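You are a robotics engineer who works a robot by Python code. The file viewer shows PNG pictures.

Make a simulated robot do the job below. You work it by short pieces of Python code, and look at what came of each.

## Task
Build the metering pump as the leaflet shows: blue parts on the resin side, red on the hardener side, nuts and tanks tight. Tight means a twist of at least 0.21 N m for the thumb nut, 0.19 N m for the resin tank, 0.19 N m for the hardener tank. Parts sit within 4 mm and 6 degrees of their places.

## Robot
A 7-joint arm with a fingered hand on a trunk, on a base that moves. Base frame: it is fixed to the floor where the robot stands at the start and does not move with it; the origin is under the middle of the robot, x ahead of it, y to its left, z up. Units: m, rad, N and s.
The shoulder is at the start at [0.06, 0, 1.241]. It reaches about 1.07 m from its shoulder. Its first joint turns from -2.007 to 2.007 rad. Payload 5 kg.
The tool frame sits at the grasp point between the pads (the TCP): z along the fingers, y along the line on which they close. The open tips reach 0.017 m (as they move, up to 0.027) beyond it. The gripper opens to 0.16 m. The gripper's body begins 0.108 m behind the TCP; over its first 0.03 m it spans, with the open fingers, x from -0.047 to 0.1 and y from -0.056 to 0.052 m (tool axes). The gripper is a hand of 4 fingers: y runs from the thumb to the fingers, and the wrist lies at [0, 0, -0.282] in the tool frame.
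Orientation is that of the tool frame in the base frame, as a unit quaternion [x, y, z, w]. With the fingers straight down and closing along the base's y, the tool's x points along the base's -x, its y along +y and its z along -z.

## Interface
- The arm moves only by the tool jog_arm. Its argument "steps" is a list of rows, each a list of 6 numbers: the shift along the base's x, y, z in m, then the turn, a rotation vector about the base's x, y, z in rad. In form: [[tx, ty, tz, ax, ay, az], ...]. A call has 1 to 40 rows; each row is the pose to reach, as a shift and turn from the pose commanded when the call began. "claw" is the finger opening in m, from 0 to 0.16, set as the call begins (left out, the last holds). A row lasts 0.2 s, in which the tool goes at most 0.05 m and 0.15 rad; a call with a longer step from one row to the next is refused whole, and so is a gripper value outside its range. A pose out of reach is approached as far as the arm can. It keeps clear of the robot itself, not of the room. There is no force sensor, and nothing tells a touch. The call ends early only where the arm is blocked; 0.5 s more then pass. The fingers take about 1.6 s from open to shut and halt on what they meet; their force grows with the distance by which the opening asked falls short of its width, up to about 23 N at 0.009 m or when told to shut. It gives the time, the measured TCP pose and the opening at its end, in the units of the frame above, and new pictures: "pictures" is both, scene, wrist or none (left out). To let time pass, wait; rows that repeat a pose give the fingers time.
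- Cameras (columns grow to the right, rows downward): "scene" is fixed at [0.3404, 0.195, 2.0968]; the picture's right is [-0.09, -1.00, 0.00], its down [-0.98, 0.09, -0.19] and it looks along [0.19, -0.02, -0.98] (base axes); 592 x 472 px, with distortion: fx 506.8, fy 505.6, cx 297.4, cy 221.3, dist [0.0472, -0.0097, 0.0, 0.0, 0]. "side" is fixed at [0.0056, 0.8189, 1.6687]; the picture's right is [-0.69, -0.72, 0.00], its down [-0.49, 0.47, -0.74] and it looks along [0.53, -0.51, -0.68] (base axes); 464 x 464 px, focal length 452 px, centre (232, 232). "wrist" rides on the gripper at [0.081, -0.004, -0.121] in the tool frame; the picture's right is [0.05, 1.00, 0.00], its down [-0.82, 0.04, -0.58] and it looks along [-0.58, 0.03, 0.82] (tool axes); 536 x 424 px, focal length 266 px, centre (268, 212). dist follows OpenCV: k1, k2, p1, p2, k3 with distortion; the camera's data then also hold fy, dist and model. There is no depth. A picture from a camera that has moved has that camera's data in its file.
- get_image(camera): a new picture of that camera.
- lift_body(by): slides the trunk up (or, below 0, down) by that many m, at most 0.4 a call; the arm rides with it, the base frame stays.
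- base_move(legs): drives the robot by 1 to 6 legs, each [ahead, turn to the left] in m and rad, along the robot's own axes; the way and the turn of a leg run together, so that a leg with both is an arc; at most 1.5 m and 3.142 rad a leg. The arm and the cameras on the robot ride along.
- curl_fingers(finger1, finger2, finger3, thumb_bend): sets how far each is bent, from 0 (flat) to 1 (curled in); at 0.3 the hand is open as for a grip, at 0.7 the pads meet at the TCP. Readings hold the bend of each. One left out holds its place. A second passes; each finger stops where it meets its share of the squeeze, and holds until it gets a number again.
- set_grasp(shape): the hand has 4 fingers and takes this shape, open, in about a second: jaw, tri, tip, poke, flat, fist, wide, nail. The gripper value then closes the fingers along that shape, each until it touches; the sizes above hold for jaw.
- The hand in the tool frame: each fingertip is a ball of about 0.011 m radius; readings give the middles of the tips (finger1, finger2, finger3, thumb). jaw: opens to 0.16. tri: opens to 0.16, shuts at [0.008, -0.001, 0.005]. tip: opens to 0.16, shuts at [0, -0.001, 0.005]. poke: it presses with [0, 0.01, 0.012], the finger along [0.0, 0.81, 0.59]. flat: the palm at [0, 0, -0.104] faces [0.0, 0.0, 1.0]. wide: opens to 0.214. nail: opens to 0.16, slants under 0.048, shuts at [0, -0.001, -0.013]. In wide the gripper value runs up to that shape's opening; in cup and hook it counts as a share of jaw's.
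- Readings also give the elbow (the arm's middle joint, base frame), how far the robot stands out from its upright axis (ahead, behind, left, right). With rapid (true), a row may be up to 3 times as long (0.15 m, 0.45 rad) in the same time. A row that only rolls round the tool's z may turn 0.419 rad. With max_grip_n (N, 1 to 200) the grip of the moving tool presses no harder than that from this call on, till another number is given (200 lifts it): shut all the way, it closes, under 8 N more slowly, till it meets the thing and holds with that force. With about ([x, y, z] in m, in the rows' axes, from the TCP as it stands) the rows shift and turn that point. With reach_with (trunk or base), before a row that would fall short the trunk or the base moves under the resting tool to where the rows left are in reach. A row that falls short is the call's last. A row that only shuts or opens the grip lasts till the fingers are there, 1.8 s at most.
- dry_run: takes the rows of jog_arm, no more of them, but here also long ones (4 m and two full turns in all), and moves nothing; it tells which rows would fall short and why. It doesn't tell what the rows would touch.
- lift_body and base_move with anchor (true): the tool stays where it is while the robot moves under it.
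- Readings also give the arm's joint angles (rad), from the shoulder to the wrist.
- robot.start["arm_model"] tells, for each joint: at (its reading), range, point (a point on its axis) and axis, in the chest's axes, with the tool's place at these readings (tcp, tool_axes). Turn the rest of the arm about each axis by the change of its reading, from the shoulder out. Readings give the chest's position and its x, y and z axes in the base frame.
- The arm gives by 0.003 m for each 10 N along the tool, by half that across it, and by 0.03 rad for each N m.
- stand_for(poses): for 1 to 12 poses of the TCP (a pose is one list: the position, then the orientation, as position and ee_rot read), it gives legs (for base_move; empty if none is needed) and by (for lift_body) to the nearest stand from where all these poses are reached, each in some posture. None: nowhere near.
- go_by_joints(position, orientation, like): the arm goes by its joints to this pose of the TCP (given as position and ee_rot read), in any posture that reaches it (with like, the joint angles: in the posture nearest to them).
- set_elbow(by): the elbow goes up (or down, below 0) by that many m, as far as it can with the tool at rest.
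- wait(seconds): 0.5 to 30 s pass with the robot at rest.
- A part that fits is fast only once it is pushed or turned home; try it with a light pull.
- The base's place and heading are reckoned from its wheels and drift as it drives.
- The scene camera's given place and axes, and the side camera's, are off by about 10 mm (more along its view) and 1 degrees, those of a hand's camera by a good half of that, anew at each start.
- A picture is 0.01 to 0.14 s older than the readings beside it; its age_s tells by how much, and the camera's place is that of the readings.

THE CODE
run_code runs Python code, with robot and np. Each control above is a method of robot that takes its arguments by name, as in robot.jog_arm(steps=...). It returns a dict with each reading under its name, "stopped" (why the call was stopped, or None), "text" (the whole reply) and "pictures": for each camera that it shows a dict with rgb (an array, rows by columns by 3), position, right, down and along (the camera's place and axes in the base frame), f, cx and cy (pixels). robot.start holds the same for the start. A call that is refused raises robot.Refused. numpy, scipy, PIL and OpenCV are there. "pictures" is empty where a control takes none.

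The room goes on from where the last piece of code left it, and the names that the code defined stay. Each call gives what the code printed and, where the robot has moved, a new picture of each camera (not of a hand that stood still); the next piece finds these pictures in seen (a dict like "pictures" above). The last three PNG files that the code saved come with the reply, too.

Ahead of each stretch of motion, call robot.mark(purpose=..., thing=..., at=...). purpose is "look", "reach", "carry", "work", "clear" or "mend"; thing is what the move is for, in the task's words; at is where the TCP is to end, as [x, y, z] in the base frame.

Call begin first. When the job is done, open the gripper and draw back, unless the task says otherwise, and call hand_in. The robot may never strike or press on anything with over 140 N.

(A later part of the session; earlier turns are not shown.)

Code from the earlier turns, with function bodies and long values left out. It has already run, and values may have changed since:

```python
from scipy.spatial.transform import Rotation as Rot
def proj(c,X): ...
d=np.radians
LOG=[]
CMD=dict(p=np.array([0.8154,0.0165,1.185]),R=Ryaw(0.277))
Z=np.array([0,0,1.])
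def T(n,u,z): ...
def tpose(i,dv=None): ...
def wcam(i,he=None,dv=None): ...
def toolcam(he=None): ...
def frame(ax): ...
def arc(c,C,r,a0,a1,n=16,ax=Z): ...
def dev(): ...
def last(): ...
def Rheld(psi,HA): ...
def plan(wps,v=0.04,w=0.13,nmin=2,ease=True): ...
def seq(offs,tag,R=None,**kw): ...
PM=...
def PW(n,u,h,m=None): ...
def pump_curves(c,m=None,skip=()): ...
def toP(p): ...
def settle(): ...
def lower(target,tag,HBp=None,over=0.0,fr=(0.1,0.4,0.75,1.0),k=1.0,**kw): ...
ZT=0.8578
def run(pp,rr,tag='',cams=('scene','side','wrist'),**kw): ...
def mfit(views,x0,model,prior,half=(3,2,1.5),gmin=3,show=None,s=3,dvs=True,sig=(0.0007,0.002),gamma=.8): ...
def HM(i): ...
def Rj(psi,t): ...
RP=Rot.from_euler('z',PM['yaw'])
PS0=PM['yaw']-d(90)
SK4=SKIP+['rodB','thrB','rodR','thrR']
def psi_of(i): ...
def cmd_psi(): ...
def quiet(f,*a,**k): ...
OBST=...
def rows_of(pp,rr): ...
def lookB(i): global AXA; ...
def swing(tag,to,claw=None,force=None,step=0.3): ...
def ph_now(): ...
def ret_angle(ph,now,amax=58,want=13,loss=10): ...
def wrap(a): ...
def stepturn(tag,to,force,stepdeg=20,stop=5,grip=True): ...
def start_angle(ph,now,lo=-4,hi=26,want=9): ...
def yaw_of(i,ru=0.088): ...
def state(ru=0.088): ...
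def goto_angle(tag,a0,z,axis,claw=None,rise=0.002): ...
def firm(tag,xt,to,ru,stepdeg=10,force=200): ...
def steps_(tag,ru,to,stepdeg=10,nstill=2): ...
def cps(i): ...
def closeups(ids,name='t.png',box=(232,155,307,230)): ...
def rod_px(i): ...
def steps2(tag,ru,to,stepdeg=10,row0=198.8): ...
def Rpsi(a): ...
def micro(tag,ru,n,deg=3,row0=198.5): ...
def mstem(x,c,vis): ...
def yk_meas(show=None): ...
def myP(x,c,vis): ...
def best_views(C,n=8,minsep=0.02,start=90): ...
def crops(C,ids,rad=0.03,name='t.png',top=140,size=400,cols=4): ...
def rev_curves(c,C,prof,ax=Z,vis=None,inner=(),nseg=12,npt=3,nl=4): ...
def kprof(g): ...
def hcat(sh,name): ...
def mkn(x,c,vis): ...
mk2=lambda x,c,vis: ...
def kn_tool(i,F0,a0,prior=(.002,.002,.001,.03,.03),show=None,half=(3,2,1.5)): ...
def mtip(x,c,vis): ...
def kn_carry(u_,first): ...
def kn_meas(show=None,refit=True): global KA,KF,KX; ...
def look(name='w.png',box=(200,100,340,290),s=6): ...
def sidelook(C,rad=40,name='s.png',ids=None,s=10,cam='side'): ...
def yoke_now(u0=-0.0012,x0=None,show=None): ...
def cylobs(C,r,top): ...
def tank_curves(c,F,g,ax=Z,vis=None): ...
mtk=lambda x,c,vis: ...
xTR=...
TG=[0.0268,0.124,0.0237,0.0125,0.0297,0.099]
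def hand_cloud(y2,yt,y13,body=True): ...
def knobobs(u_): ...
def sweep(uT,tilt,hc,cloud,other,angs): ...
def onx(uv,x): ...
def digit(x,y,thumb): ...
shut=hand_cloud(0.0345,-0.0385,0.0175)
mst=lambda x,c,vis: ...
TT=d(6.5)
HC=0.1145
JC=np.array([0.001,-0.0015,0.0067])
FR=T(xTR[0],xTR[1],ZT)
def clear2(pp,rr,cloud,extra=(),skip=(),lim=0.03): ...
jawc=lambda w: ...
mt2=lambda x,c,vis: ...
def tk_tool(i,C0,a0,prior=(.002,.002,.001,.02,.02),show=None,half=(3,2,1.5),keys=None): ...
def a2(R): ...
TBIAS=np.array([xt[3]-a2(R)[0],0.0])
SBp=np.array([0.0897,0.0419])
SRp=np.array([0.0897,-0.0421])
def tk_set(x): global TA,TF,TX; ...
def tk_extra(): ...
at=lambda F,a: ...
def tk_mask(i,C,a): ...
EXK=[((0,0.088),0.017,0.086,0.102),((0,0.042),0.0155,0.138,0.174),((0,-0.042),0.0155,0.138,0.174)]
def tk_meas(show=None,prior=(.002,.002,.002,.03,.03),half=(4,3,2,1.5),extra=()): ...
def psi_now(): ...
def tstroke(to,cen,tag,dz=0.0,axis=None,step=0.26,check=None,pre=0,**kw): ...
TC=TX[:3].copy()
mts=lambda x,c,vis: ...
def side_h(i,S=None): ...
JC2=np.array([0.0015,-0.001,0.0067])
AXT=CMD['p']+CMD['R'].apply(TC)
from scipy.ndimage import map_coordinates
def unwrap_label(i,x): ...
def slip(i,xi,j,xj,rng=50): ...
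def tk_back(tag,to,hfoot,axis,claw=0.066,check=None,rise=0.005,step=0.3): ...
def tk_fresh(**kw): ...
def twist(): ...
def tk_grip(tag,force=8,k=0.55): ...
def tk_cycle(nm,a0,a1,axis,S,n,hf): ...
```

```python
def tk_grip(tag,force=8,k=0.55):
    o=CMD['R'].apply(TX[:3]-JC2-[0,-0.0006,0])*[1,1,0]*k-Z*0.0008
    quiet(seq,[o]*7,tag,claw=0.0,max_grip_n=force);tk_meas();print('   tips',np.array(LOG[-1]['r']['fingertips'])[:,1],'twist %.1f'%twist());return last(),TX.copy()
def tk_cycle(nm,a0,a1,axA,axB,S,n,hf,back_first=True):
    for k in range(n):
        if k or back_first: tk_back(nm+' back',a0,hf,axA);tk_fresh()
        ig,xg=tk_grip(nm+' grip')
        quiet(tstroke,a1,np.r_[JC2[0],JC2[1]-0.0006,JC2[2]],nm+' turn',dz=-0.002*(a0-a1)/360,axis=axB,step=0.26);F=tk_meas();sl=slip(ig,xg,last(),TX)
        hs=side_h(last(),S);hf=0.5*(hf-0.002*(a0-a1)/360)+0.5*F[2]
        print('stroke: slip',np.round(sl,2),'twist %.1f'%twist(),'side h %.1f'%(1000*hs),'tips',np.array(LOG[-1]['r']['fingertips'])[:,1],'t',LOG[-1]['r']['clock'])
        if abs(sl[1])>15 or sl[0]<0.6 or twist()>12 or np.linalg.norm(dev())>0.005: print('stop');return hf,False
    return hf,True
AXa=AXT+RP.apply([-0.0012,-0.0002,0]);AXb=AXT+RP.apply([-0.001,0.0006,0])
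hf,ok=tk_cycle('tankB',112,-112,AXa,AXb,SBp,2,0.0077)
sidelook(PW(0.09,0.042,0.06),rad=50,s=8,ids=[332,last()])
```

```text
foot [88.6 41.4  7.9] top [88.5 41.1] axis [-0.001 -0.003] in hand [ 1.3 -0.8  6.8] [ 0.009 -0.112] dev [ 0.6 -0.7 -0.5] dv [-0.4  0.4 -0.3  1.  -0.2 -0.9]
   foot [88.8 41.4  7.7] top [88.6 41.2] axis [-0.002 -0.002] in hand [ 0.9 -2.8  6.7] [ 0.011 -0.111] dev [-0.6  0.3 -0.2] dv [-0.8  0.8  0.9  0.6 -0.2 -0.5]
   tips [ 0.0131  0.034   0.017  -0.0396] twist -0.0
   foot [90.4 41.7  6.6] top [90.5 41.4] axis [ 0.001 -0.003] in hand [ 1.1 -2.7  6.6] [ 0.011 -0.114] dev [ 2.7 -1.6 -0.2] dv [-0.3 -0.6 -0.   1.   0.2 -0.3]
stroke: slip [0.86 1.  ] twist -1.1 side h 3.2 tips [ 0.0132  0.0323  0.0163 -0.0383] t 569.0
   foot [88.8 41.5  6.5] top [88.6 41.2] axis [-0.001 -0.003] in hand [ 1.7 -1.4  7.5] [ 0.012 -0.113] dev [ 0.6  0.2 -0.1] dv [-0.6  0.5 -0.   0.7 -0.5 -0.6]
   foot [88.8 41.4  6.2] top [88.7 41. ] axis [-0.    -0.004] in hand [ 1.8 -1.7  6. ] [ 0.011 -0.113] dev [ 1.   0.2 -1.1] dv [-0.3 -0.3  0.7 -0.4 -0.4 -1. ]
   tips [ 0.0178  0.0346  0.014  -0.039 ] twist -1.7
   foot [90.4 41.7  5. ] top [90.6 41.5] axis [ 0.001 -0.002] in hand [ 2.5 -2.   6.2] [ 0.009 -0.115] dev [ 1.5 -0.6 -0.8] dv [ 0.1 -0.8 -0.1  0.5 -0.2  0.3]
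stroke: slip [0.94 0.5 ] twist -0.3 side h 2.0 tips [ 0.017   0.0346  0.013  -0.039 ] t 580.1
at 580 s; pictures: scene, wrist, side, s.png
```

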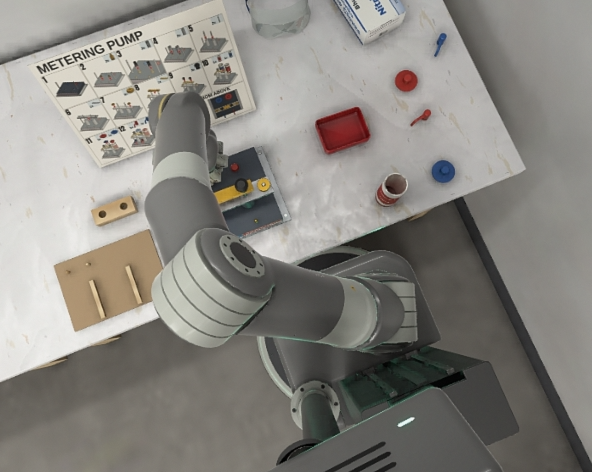

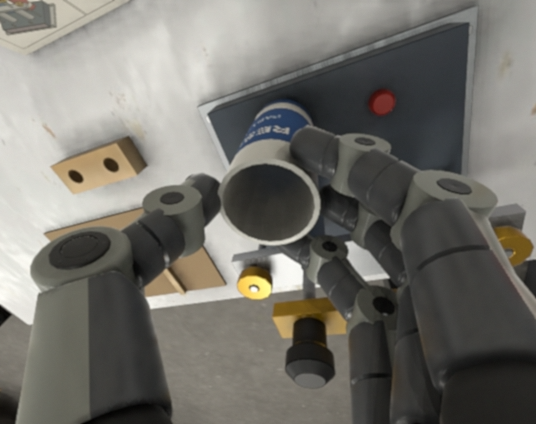

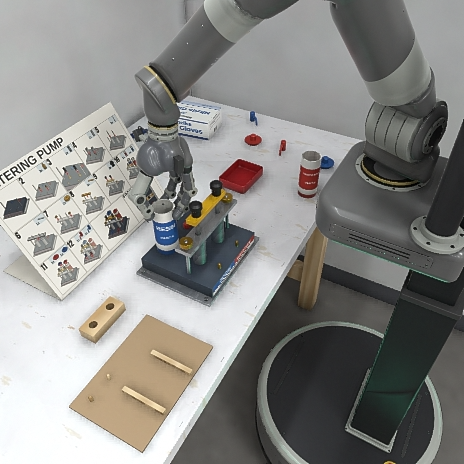

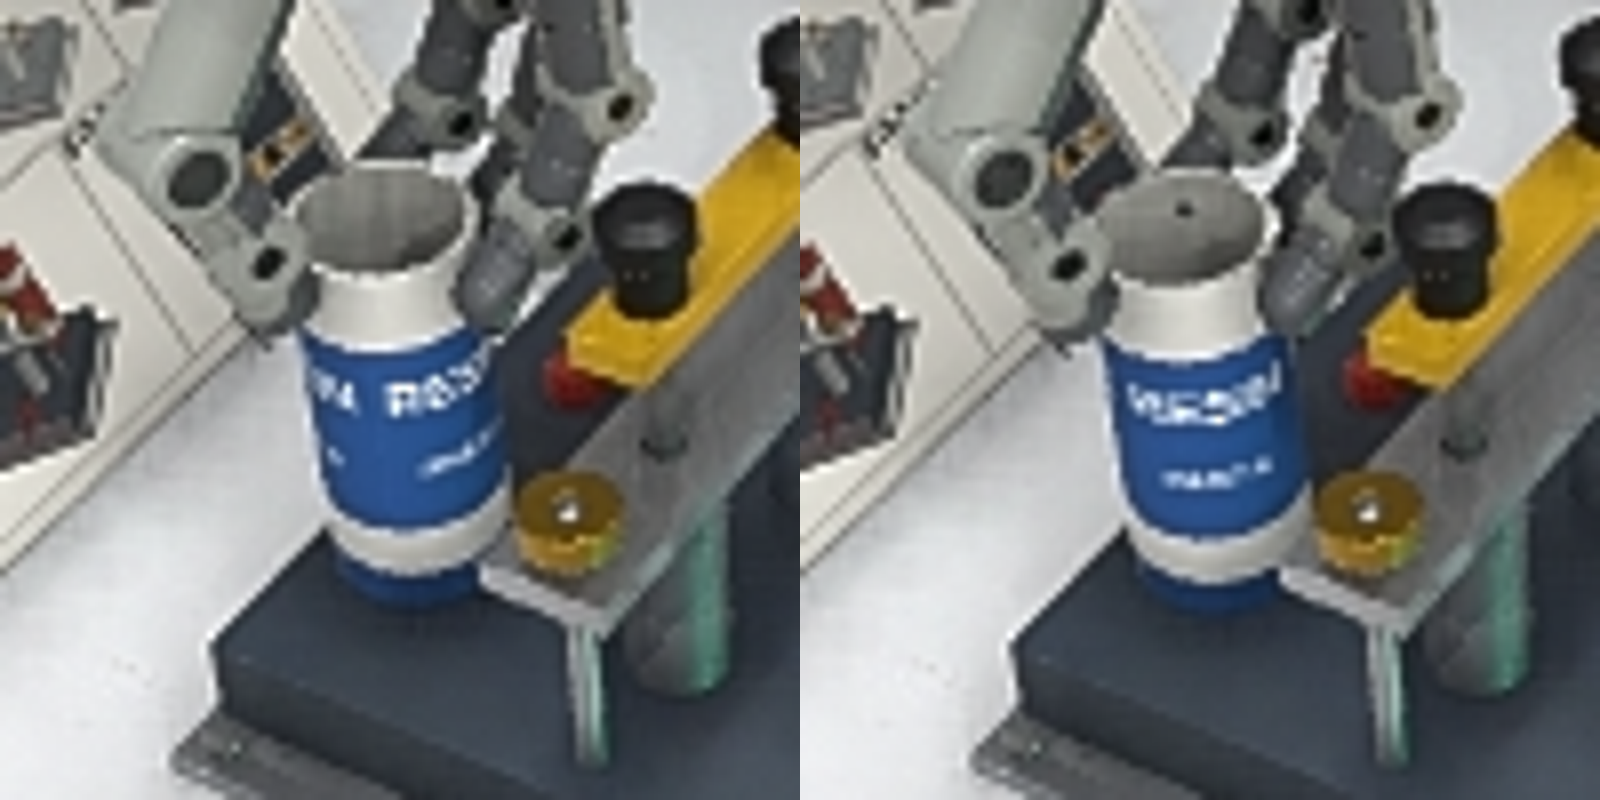

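```python
hf,ok=tk_cycle('tankB',112,-112,AXa,AXb,SBp,2,hf)
sidelook(PW(0.09,0.042,0.06),rad=50,s=8,ids=[332,last()])
```

```text
foot [88.8 41.5  5.1] top [88.6 41.2] axis [-0.002 -0.003] in hand [ 1.4 -1.6  6.7] [ 0.007 -0.119] dev [ 0.2  0.1 -0.9] dv [-0.7  0.1  0.6  0.4  0.3 -0.9]
   foot [88.7 41.4  5.4] top [88.7 41.1] axis [-0.001 -0.003] in hand [ 2.4 -3.1  5.8] [ 0.007 -0.117] dev [ 0.2  1.6 -0.9] dv [-0.9 -0.3 -0.1 -0.1 -0.2 -0.7]
   tips [ 0.0188  0.0349  0.0113 -0.0418] twist 2.2
   foot [90.3 41.8  3.7] top [90.4 41.7] axis [ 0.001 -0.001] in hand [ 3.  -2.6  5.7] [ 0.011 -0.111] dev [ 0.8 -0.9 -1.4] dv [ 0.  -0.4  0.6  1.2 -0.5 -0.4]
stroke: slip [0.94 4.5 ] twist 10.7 side h 0.6 tips [ 0.0159  0.0334  0.0112 -0.0394] t 591.1
   foot [88.7 41.5  4.1] top [88.5 41.2] axis [-0.002 -0.003] in hand [ 2.  -1.   7.5] [ 0.008 -0.116] dev [ 0.9 -0.   0.3] dv [-0.2  0.1  0.4  0.4 -0.1 -1.3]
   foot [88.7 41.5  4. ] top [88.5 41.3] axis [-0.002 -0.002] in hand [ 2.3 -2.2  6.7] [ 0.008 -0.115] dev [0.8 1.  0. ] dv [-0.9  0.8  0.8  0.3  0.7 -1.9]
   tips [ 0.0191  0.0344  0.0118 -0.0391] twist -0.0
   foot [90.4 41.8  3.8] top [90.4 41.6] axis [ 0.    -0.002] in hand [ 2.8 -2.   5.6] [ 0.013 -0.114] dev [ 1.1 -0.4  0. ] dv [-0.1 -0.4  0.5  1.2 -0.3  0.8]
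stroke: slip [ 0.63 49.5 ] twist 7.4 side h 0.6 tips [ 0.0169  0.0344  0.0118 -0.0373] t 602.5
stop
at 602 s; pictures: scene, wrist, side, s.png
```

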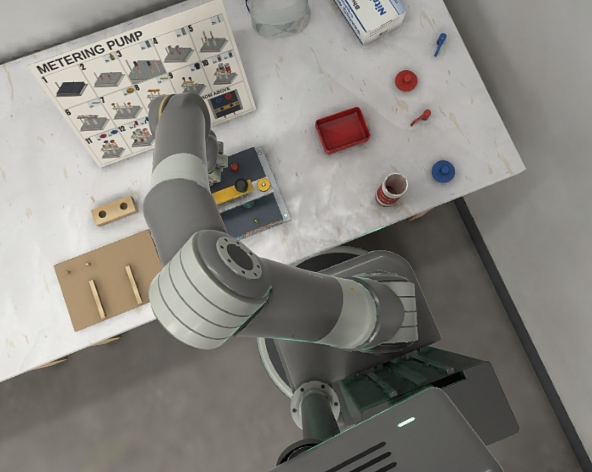

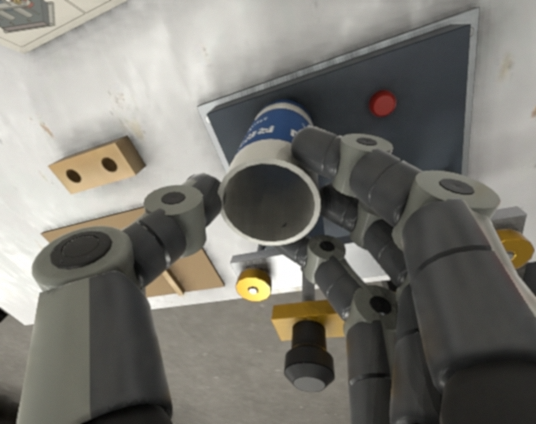

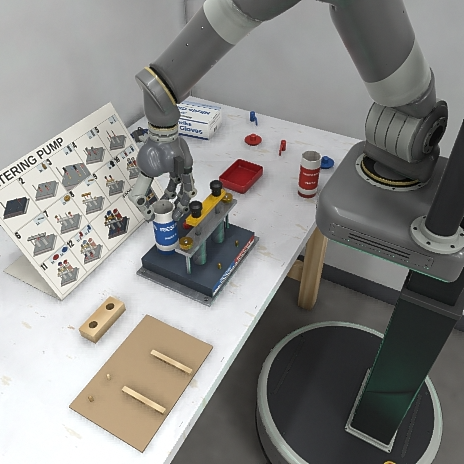

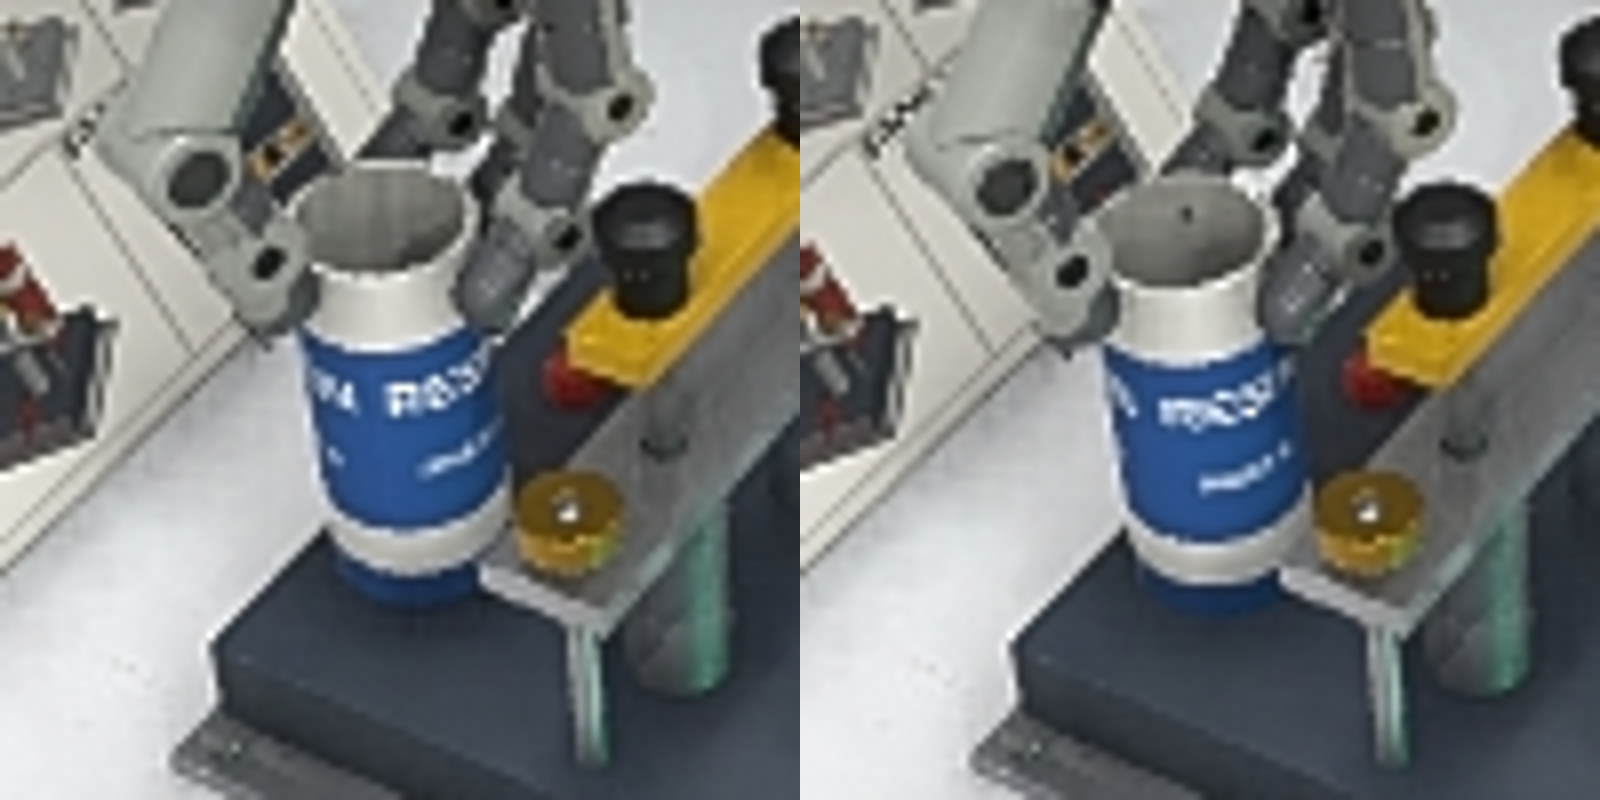

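```python
JT=np.r_[JC2[0]+0.0006,JC2[1]-0.001,JC2[2]]
i0,x0_=last(),TX.copy()
for k in range(2):
    quiet(tstroke,psi_now()-3.5,JT,'tankB tighten',step=0.02,pre=3 if k==0 else 0,max_grip_n=14);tk_meas();print('twist %.1f'%twist(),'slip',slip(i0,x0_,last(),TX),np.array(LOG[-1]['r']['fingertips'])[:,1])
look(box=(180,90,400,280),s=4)
```

```text
foot [90.4 41.7  4. ] top [90.6 41.5] axis [ 0.002 -0.001] in hand [ 3.4 -2.   5.3] [ 0.009 -0.112] dev [ 0.8 -0.3 -0.1] dv [ 0.2 -0.7  0.3  1.1 -0.5  0.4]
twist 22.6 slip (np.float64(0.975921318113409), 2.5) [ 0.0169  0.0344  0.0109 -0.0373]
   foot [90.4 41.7  4.3] top [90.6 41.6] axis [ 0.002 -0.001] in hand [ 3.2 -1.8  5.1] [ 0.011 -0.109] dev [ 1.  -0.   0.1] dv [ 0.1 -0.3  0.6  1.2 -0.1  0.5]
twist 21.6 slip (np.float64(0.942649749103909), 6.5) [ 0.0158  0.0344  0.0115 -0.0373]
at 606 s; pictures: scene, wrist, side, w.png
```

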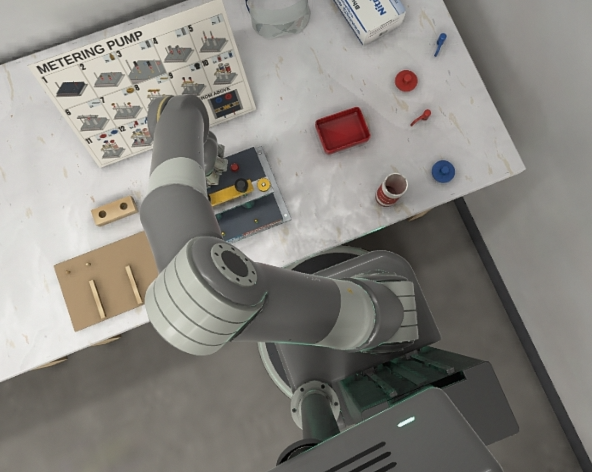

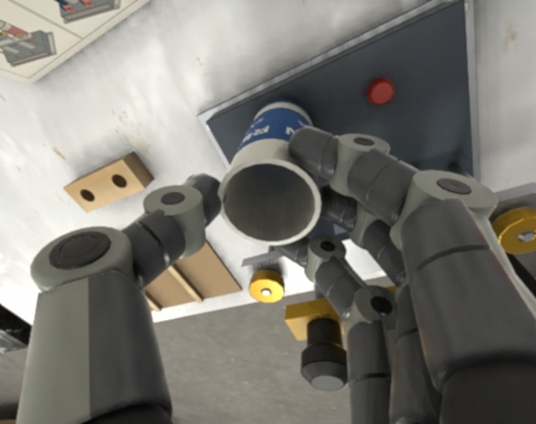

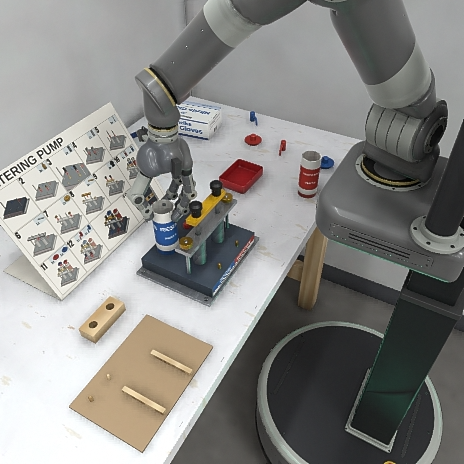

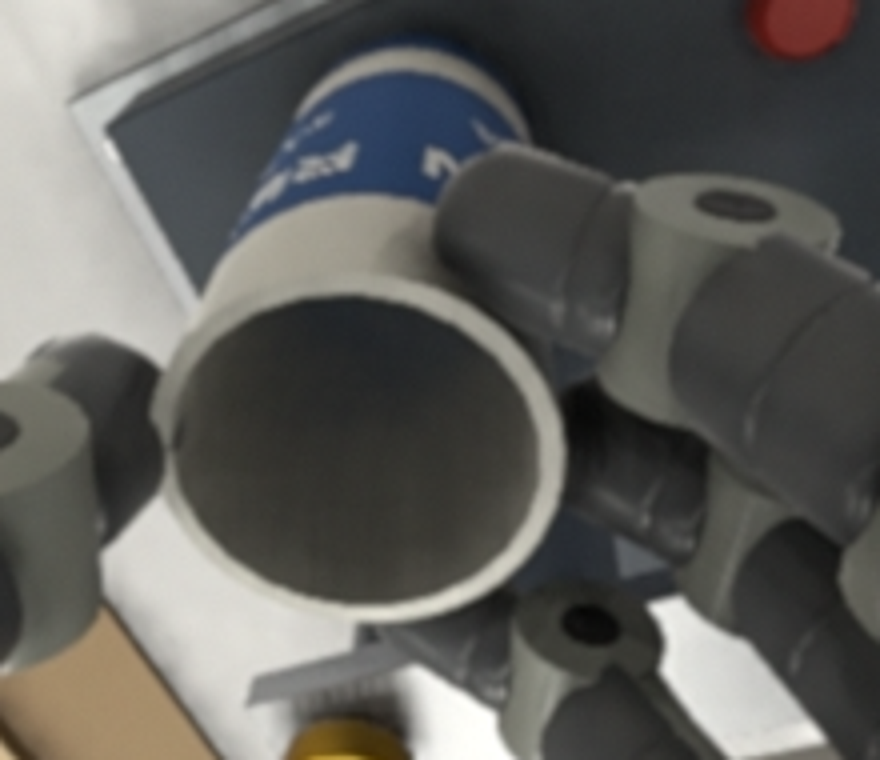

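```python
OBST['tankB']=cylobs(PW(*SBp,0),0.0268,PW(0,0,0.128)[2]);OBST.pop('stB')
RR_=Rj(PS0+d(-35),TT);gT=FR+Z*(HC+0.001)-RR_.apply(JC);hv=gT+Z*0.036
p0=CMD['p'].copy();Ra=CMD['R']
wps=[(p0+Z*0.018,Rot.from_euler('z',d(4))*Ra),(p0+Z*0.05+RP.apply([0.003,-0.012,0]),Rj(PS0+d(-106),TT)),(PW(0.085,-0.1,0.19),Rj(PS0+d(-80),TT)),(hv+Z*0.04+RP.apply([0.06,0.07,0]),Rj(PS0+d(-45),TT)),(hv,RR_)]
pp,rr=plan(wps,0.046,0.14);clear2(pp,rr,jawc(0.07),lim=0.02)
pp=np.vstack([[p0]*2,pp]);rr=Rot.concatenate([Ra]*2+list(rr));print(len(pp),robot.dry_run(steps=rows_of(pp,rr))['text'])
print(robot.dry_run(steps=rows_of(np.array([hv,gT]),Rot.concatenate([RR_,RR_])))['text'])
```

```text
clearance yoke 8 mm at row 0/15 [-0.041, 0.067, -0.005]
  clearance knR 18 mm at row 0/15 [-0.042, 0.079, -0.047]
  clearance tankB 8 mm at row 0/15 [0.0, 0.044, 0.008]
  clearance tankR 18 mm at row 14/15 [0.0, 0.044, 0.008]
17 every row is in reach
fingertips at the last pose, as now bent (base frame): [[0.632, -0.036, 1.007], [0.64, -0.07, 1.005], [0.61, -0.092, 1.007], [0.572, -0.048, 1.016]]
every row is in reach
fingertips at the last pose, as now bent (base frame): [[0.632, -0.036, 0.971], [0.64, -0.07, 0.969], [0.61, -0.092, 0.971], [0.572, -0.048, 0.98]]
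at 606 s; pictures: scene, wrist, side
```

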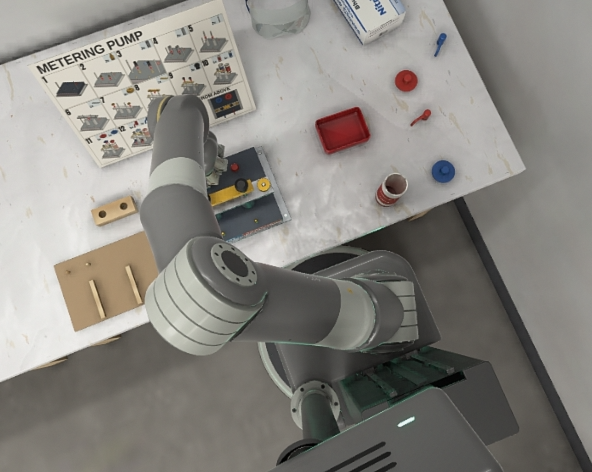

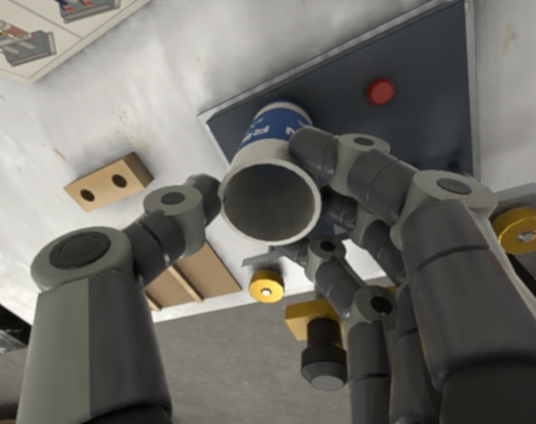

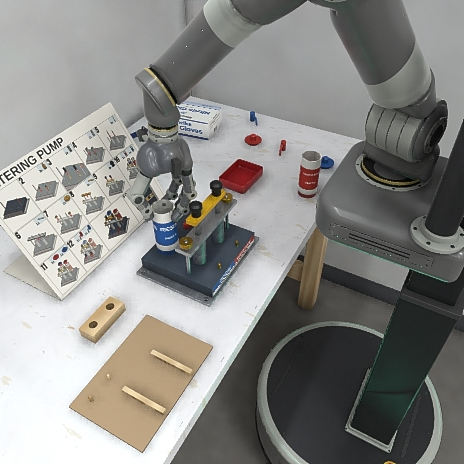

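```python
clear2(np.array([p0]),Rot.concatenate([Ra]),jawc(0.068),lim=0.012)
R2=Rot.from_euler('z',d(1.0))*Ra
pp=np.vstack([[p0],pp]);rr=Rot.concatenate([R2]*3+list(rr)[2:])
robot.mark(purpose='reach',thing='red hardener tank',at=[float(v) for v in gT])
run(pp,rr,'tankR hover',claw=0.068)
sh=[];xq=mfit([(last(),'wrist')],[xTR[0],xTR[1],0.001],mt2,(.003,.003,.001),half=(6,4,3,2,1.5),show=sh,s=4,dvs=False);hcat(sh,'t.png')
sidelook(PW(0.05,0.02,0.09),rad=60,s=8)
```

```text
clearance yoke 3 mm at row 0/1 [-0.041, 0.07, -0.013]
  clearance tankB 5 mm at row 0/1 [0.0, -0.046, 0.006]
# 350 tankR hover pos [ 0.6077 -0.0621  1.0134] w 0.0684 stopped None
   dev mm [ 0.  -2.7 -2.4] rot [ 0.0016 -0.002  -0.0038] q [-0.218, 0.274, -0.939, 2.454, 0.14, 0.775, -0.606] t 609.8
mfit [ 0.5638 -0.2285  0.0012] sd [0.1 0.1 0.3] n [120]
at 610 s; pictures: scene, wrist, side, t.png, s.png
```

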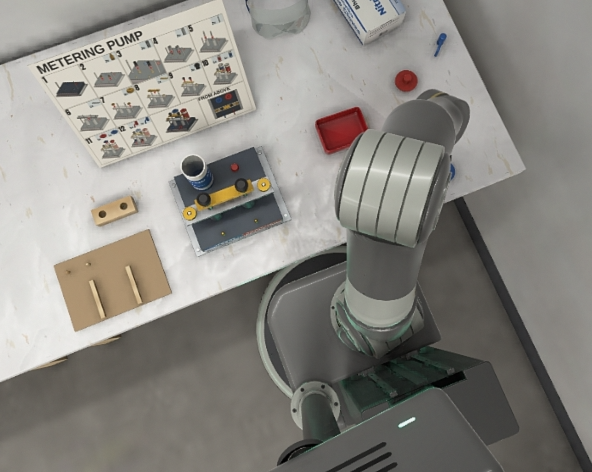

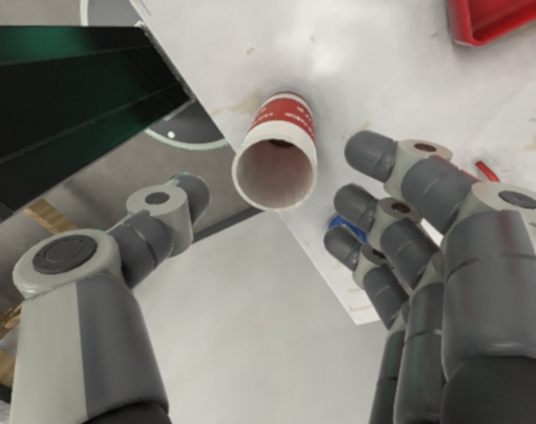

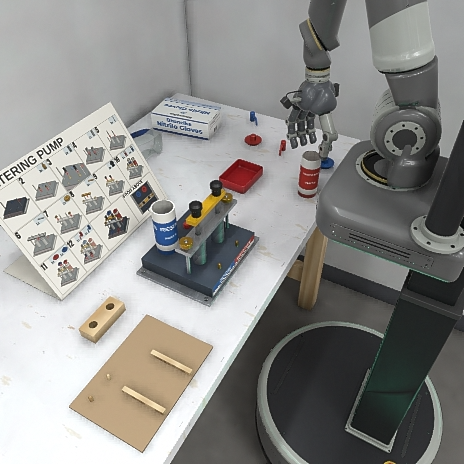

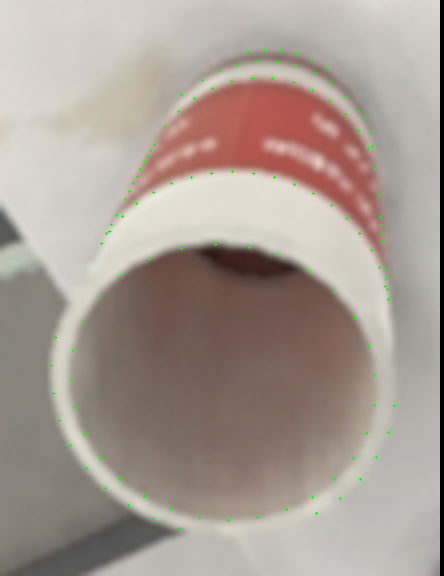

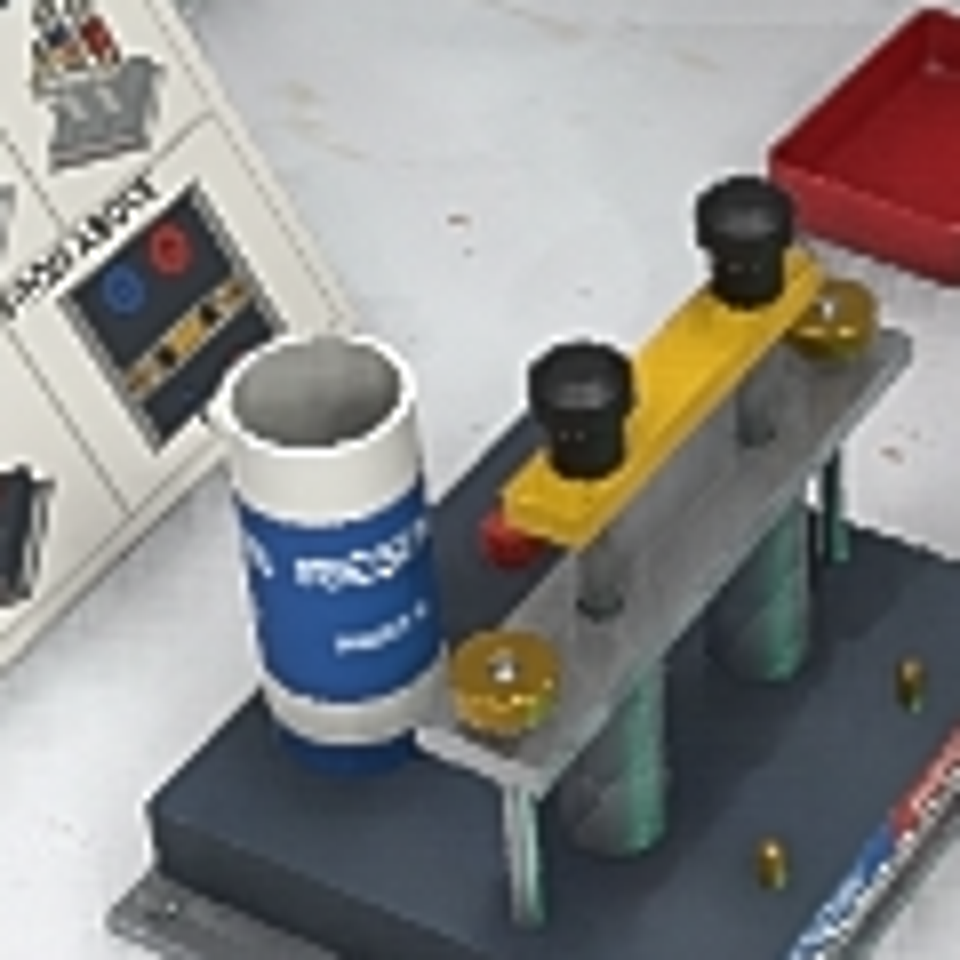

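```python
gC=T(xq[0],xq[1],ZT+0.0012+HC)
lower(gC,'tankR straddle',JC+[0.0006,0,0],fr=(0.15,0.5,0.85,1.0),claw=0.074)
p,R=tpose(last());sh=[];xt=tk_tool(last(),R.inv().apply(gC-p),a2(R)+TBIAS,prior=(.003,.003,.002,.004,.004),show=sh,half=(5,3,2,1.5));print(xt[:3]-JC,a2(R))
o=R.apply(xt[:3]-JC-[0.0006,0,0]);o[2]=np.clip(o[2],-0.0015,0.0015);print(o);assert np.linalg.norm(o)<0.004
seq([o]*7,'tankR grip',claw=0.0,max_grip_n=6)
xt=tk_tool(last(),JC+[0.0006,-0.001,0],xt[3:],prior=(.003,.003,.002,.03,.03),show=sh,half=(5,3,2,1.5));print(xt[:3]-JC,a2(tpose(last())[1]),LOG[-1]['r']['fingertips']);hcat(sh,'t.png')
```

```text
# 351 tankR straddle pos [ 0.6074 -0.0632  0.981 ] w 0.0735 stopped None
   dev mm [-0.3 -2.8 -0.3] rot [-0.0024  0.0001 -0.0036] q [-0.122, 0.384, -0.843, 2.461, 0.323, 0.689, -0.723] t 611.0
mfit [ 0.0035 -0.003   0.0067  0.0056 -0.1146] sd [0.12 0.07 0.25 1.21 1.65] n [121]
[ 0.0025 -0.0015 -0.    ] [-0.0018 -0.1137]
[-0.0008  0.0023  0.0002]
# 352 tankR grip pos [ 0.6077 -0.0589  0.9805] w 0.042 stopped None
   dev mm [ 0.8 -0.8 -1. ] rot [-0.0012 -0.0015 -0.0037] q [-0.131, 0.38, -0.843, 2.466, 0.323, 0.686, -0.714] t 612.9
mfit [ 0.0005 -0.0011  0.0061  0.0081 -0.1133] sd [0.16 0.09 0.31 1.36 1.9 ] n [88]
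[-0.0005  0.0004 -0.0006] [-0.0008 -0.1134] [[0.0296, 0.0244, 0.0073], [0.0002, 0.0355, 0.0059], [-0.0299, 0.0211, 0.007], [-0.0004, -0.0405, 0.0041]]
at 613 s; pictures: scene, wrist, side, t.png
```

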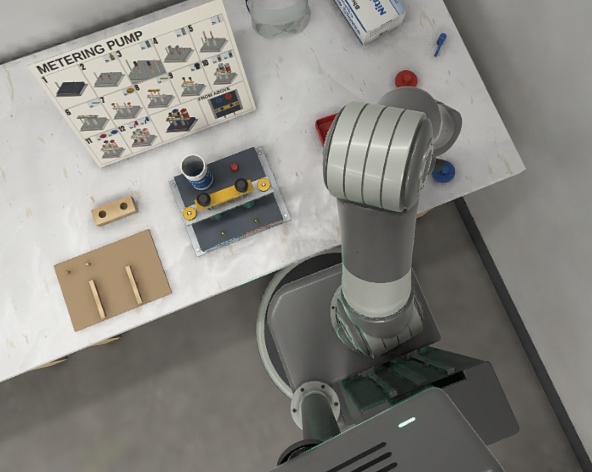

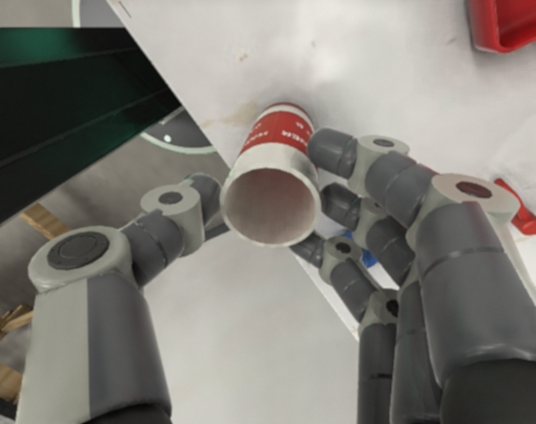

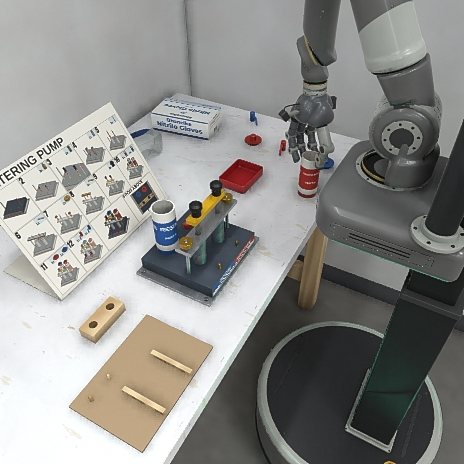

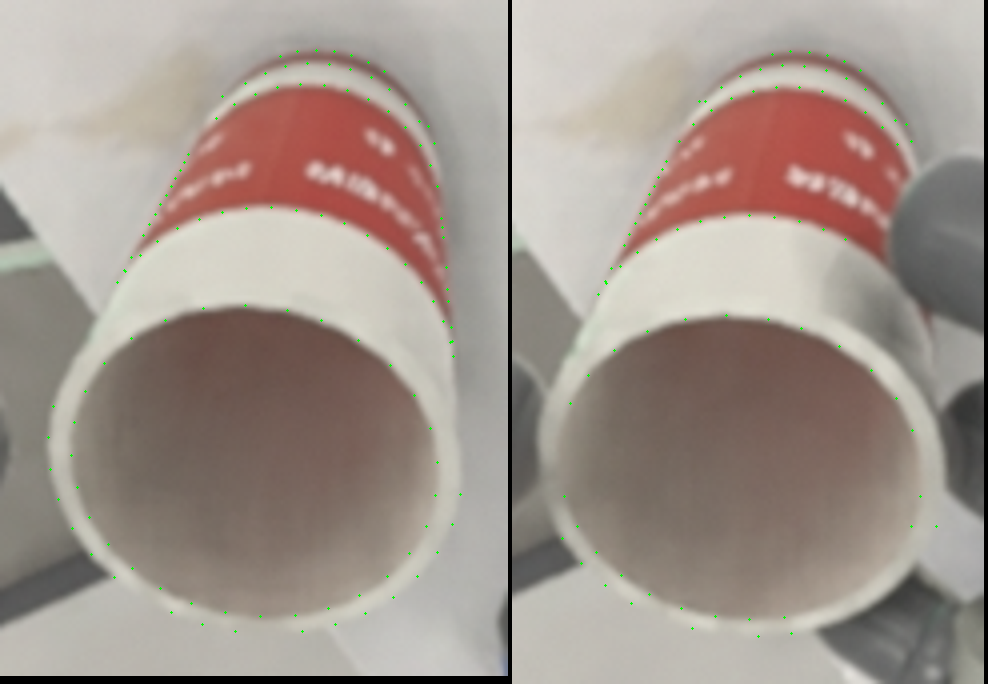

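```python
robot.mark(purpose='carry',thing='red hardener tank: onto the red stud',at=[float(v) for v in PW(*SRp,0.13)])
seq([Z*0]*4+[Z*0.003,Z*0.012,Z*0.026,Z*0.04],'tankR lift',max_grip_n=8)
sh=[];xt=tk_tool(last(),xt[:3],xt[3:],prior=(.003,.003,.002,.03,.03),show=sh,half=(5,3,2,1.5));print(xt[:3]-JC,a2(tpose(last())[1]),LOG[-1]['r']['fingertips']);hcat(sh,'t.png')
tk_set(xt);OBST.pop('tankR')
RS=Rheld(PS0+d(22),TA);pH=PW(*SRp,0.0235)-RS.apply(TF)
wps=[at(T(0.63,-0.17,0.94),-20),at(PW(0.075,-0.17,0.055),5),at(PW(0.092,-0.06,0.04),20),(pH,RS)]
pp,rr=plan(wps,0.044,0.13);clear2(pp,rr,shut,tk_extra());print(len(pp),robot.dry_run(steps=rows_of(pp,rr))['text'])
```

```text
# 353 tankR lift pos [ 0.6079 -0.0581  1.0219] w 0.0366 stopped None
   dev mm [ 1.  -0.   0.4] rot [-0.0012 -0.0015 -0.0037] q [-0.265, 0.251, -0.977, 2.454, 0.108, 0.792, -0.579] t 615.0
mfit [-0.0002 -0.0025  0.006   0.009  -0.092 ] sd [0.18 0.1  0.33 1.43 2.08] n [74]
[-0.0012 -0.001  -0.0007] [ 0.0002 -0.112 ] [[0.0304, 0.011, 0.0074], [0.0, 0.0329, 0.0062], [-0.0308, 0.0175, 0.0063], [-0.0004, -0.0384, 0.003]]
  clearance stR 3 mm at row 11/12 [-0.0, 0.006, 0.1]
  clearance block 16 mm at row 11/12 [-0.0, 0.006, 0.1]
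  clearance knR 21 mm at row 11/12 [0.014, -0.059, -0.016]
  clearance tankB 13 mm at row 11/12 [0.03, 0.018, 0.008]
12 every row is in reach
fingertips at the last pose, as now bent (base frame): [[0.692, 0.342, 1.033], [0.728, 0.332, 1.031], [0.736, 0.299, 1.032], [0.673, 0.287, 1.039]]
at 615 s; pictures: scene, wrist, side, t.png
```

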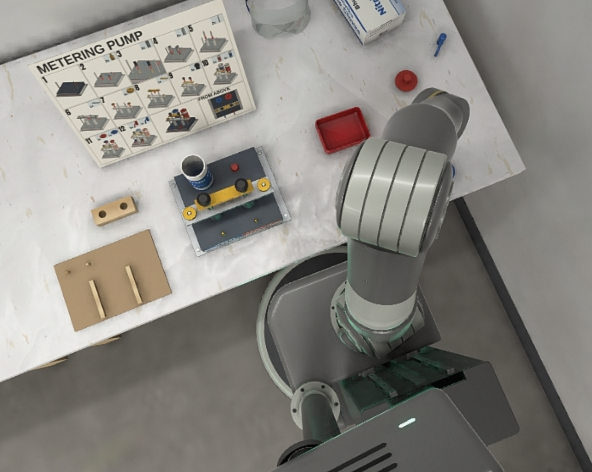

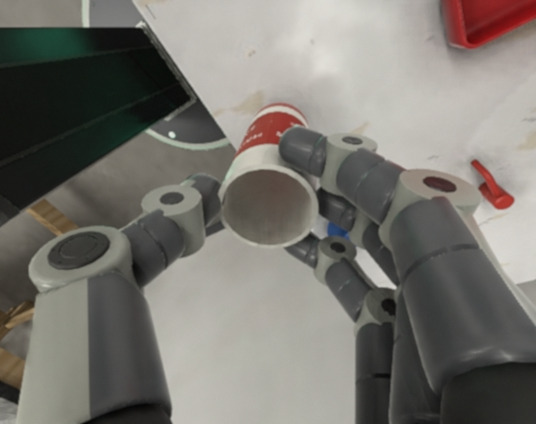

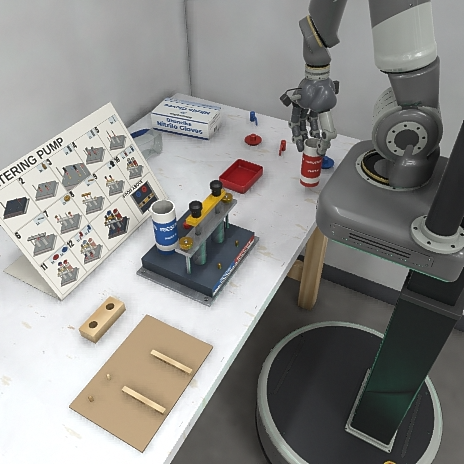

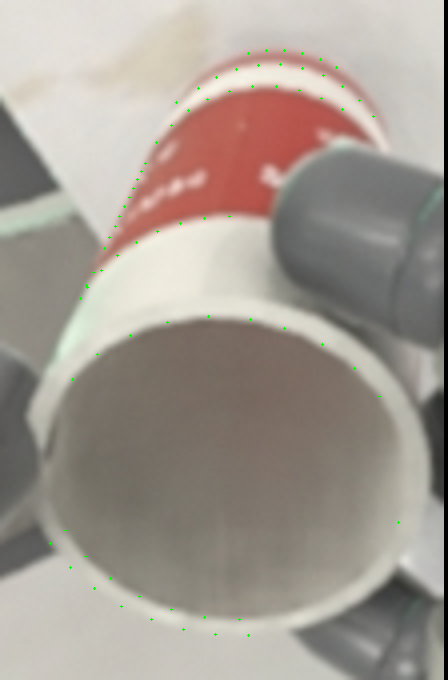

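```python
run(pp,rr,'tankR over')
EXK.append(((0.0897,0.0419),0.029,0,0.13));SK4=SK4+['studB'] if 'studB' in pump_curves(wcam(last()),PM,()) else SK4;print(list(pump_curves(wcam(last()),PM,())))
sh=[];F=tk_meas(sh);hcat(sh,'t.png')
```

```text
# 354 tankR over pos [0.7023 0.3114 1.0385] w 0.0367 stopped None
   dev mm [-0.2 -0.6 -2. ] rot [0.0041 0.0047 0.0056] q [-0.773, 0.442, -0.531, 2.011, 0.017, 1.004, -0.599] t 617.9
['front', 'back', 'left', 'right', 'rodB1', 'thrB1', 'rodB-1', 'thrB-1', 'holeB', 'studB', 'stutB', 'nipB', 'rodR1', 'thrR1', 'rodR-1', 'thrR-1', 'holeR', 'studR', 'stutR', 'nipR']
   foot [ 87.  -42.9  23. ] top [ 88.8 -42.9] axis [0.015 0.   ] in hand [-0.3 -2.2  5.8] [ 0.009 -0.08 ] dev [-1.  -1.1 -0.7] dv [-0.4 -0.2  0.8 -0.4 -0.  -2.8]
at 618 s; pictures: scene, wrist, side, t.png
```

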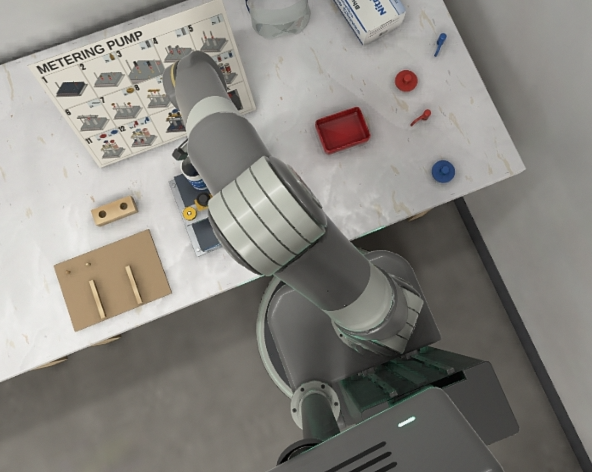

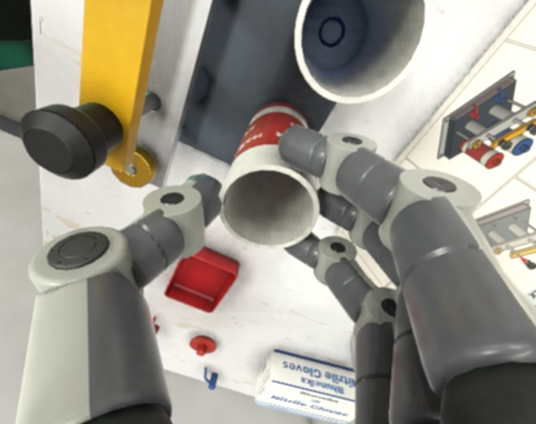

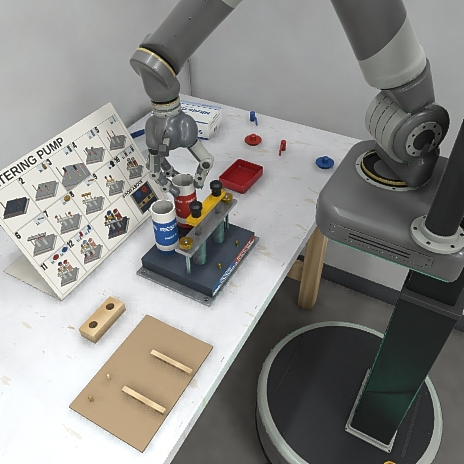

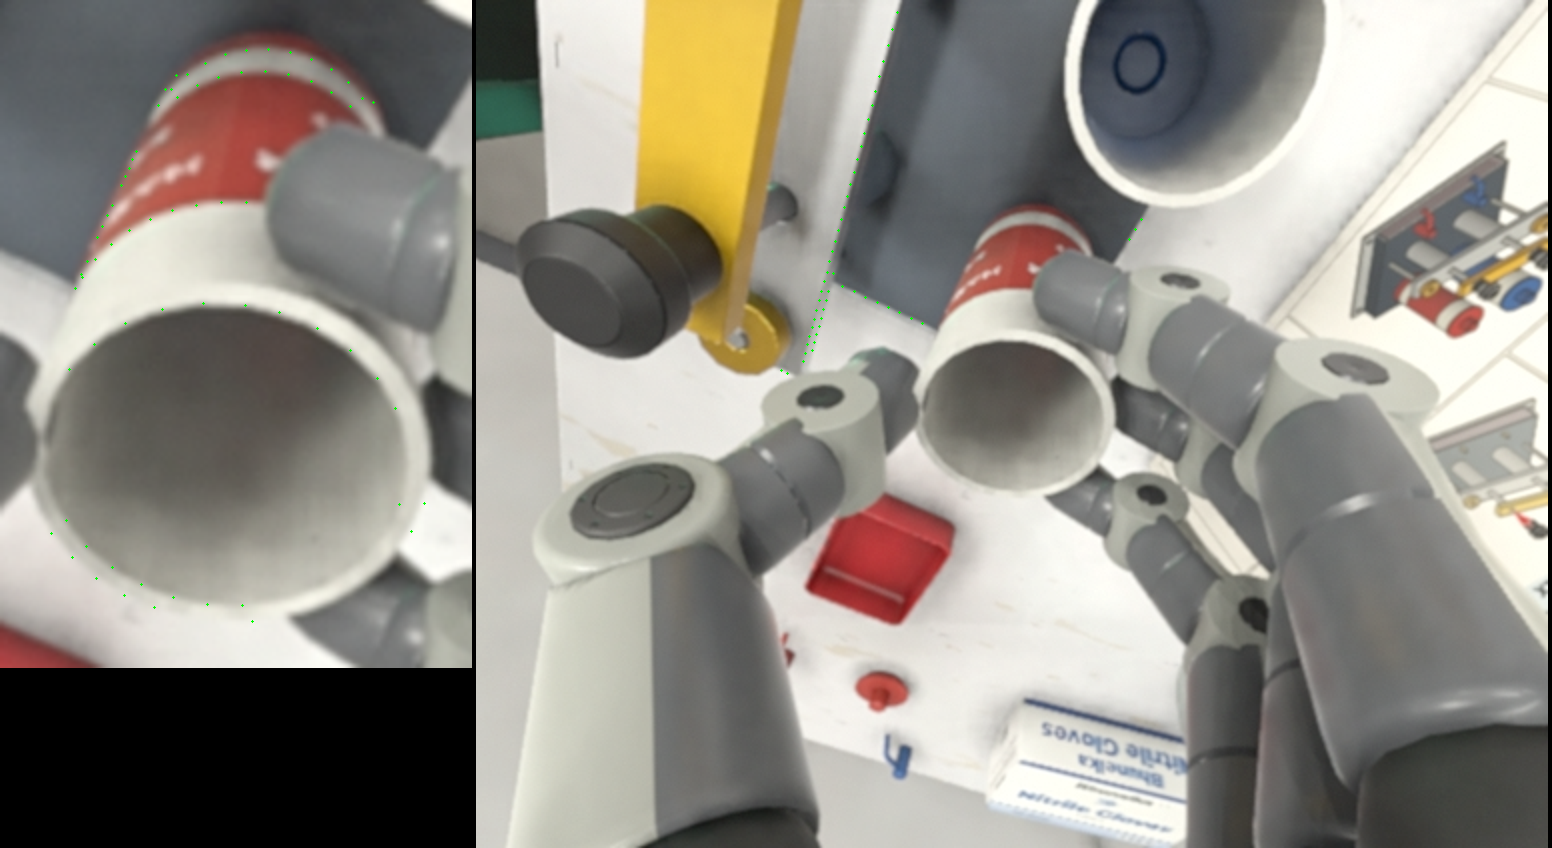

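```python
def rimB(i):
    m=lambda x,c,vis:{'o':arc(c,PW(x[0],x[1],x[2]),0.0268,0,355,60),'i':arc(c,PW(x[0],x[1],x[2]),0.0237,0,355,60)}
    return quiet(mfit,[(i,'wrist')],[0.0895,0.0416,0.127],m,(.002,.002,.003),half=(3,2,1.5),dvs=False)
print((1000*rimB(last())).round(1))
def tk_lower(tg,tag,fr,k=0.6,kr=0.8):
    p,R=tpose(last());a=R.apply(TA);dR=Rot.from_rotvec(np.cross(a,Z)*kr)
    dlt=np.array(tg)-(p+(dR*R).apply(TF))+k*settle();lat=dlt*[1,1,0]
    return seq([lat+Z*dlt[2]*f for f in fr],tag,R=dR*CMD['R'])
tk_lower(PW(*SRp,0.0175),'tankR near',(0.3,0.8,1.0));F=tk_meas();print((1000*rimB(last())).round(1))
```

```text
[ 89.1  42.  128.6]
# 355 tankR near pos [0.7025 0.3127 1.0337] w 0.0367 stopped None
   dev mm [-0.8  0.1 -1.3] rot [-0.0014  0.0039  0.006 ] q [-0.778, 0.449, -0.529, 2.018, 0.026, 0.972, -0.583] t 618.7
   foot [ 89.8 -42.4  16.2] top [ 90.1 -41.9] axis [0.003 0.005] in hand [-0.6 -2.2  6.3] [ 0.007 -0.08 ] dev [-1.  -0.2 -1.5] dv [-0.4 -0.3  0.5 -0.9  0.  -3. ]
[ 88.9  41.9 127.7]
at 619 s; pictures: scene, wrist, side
```

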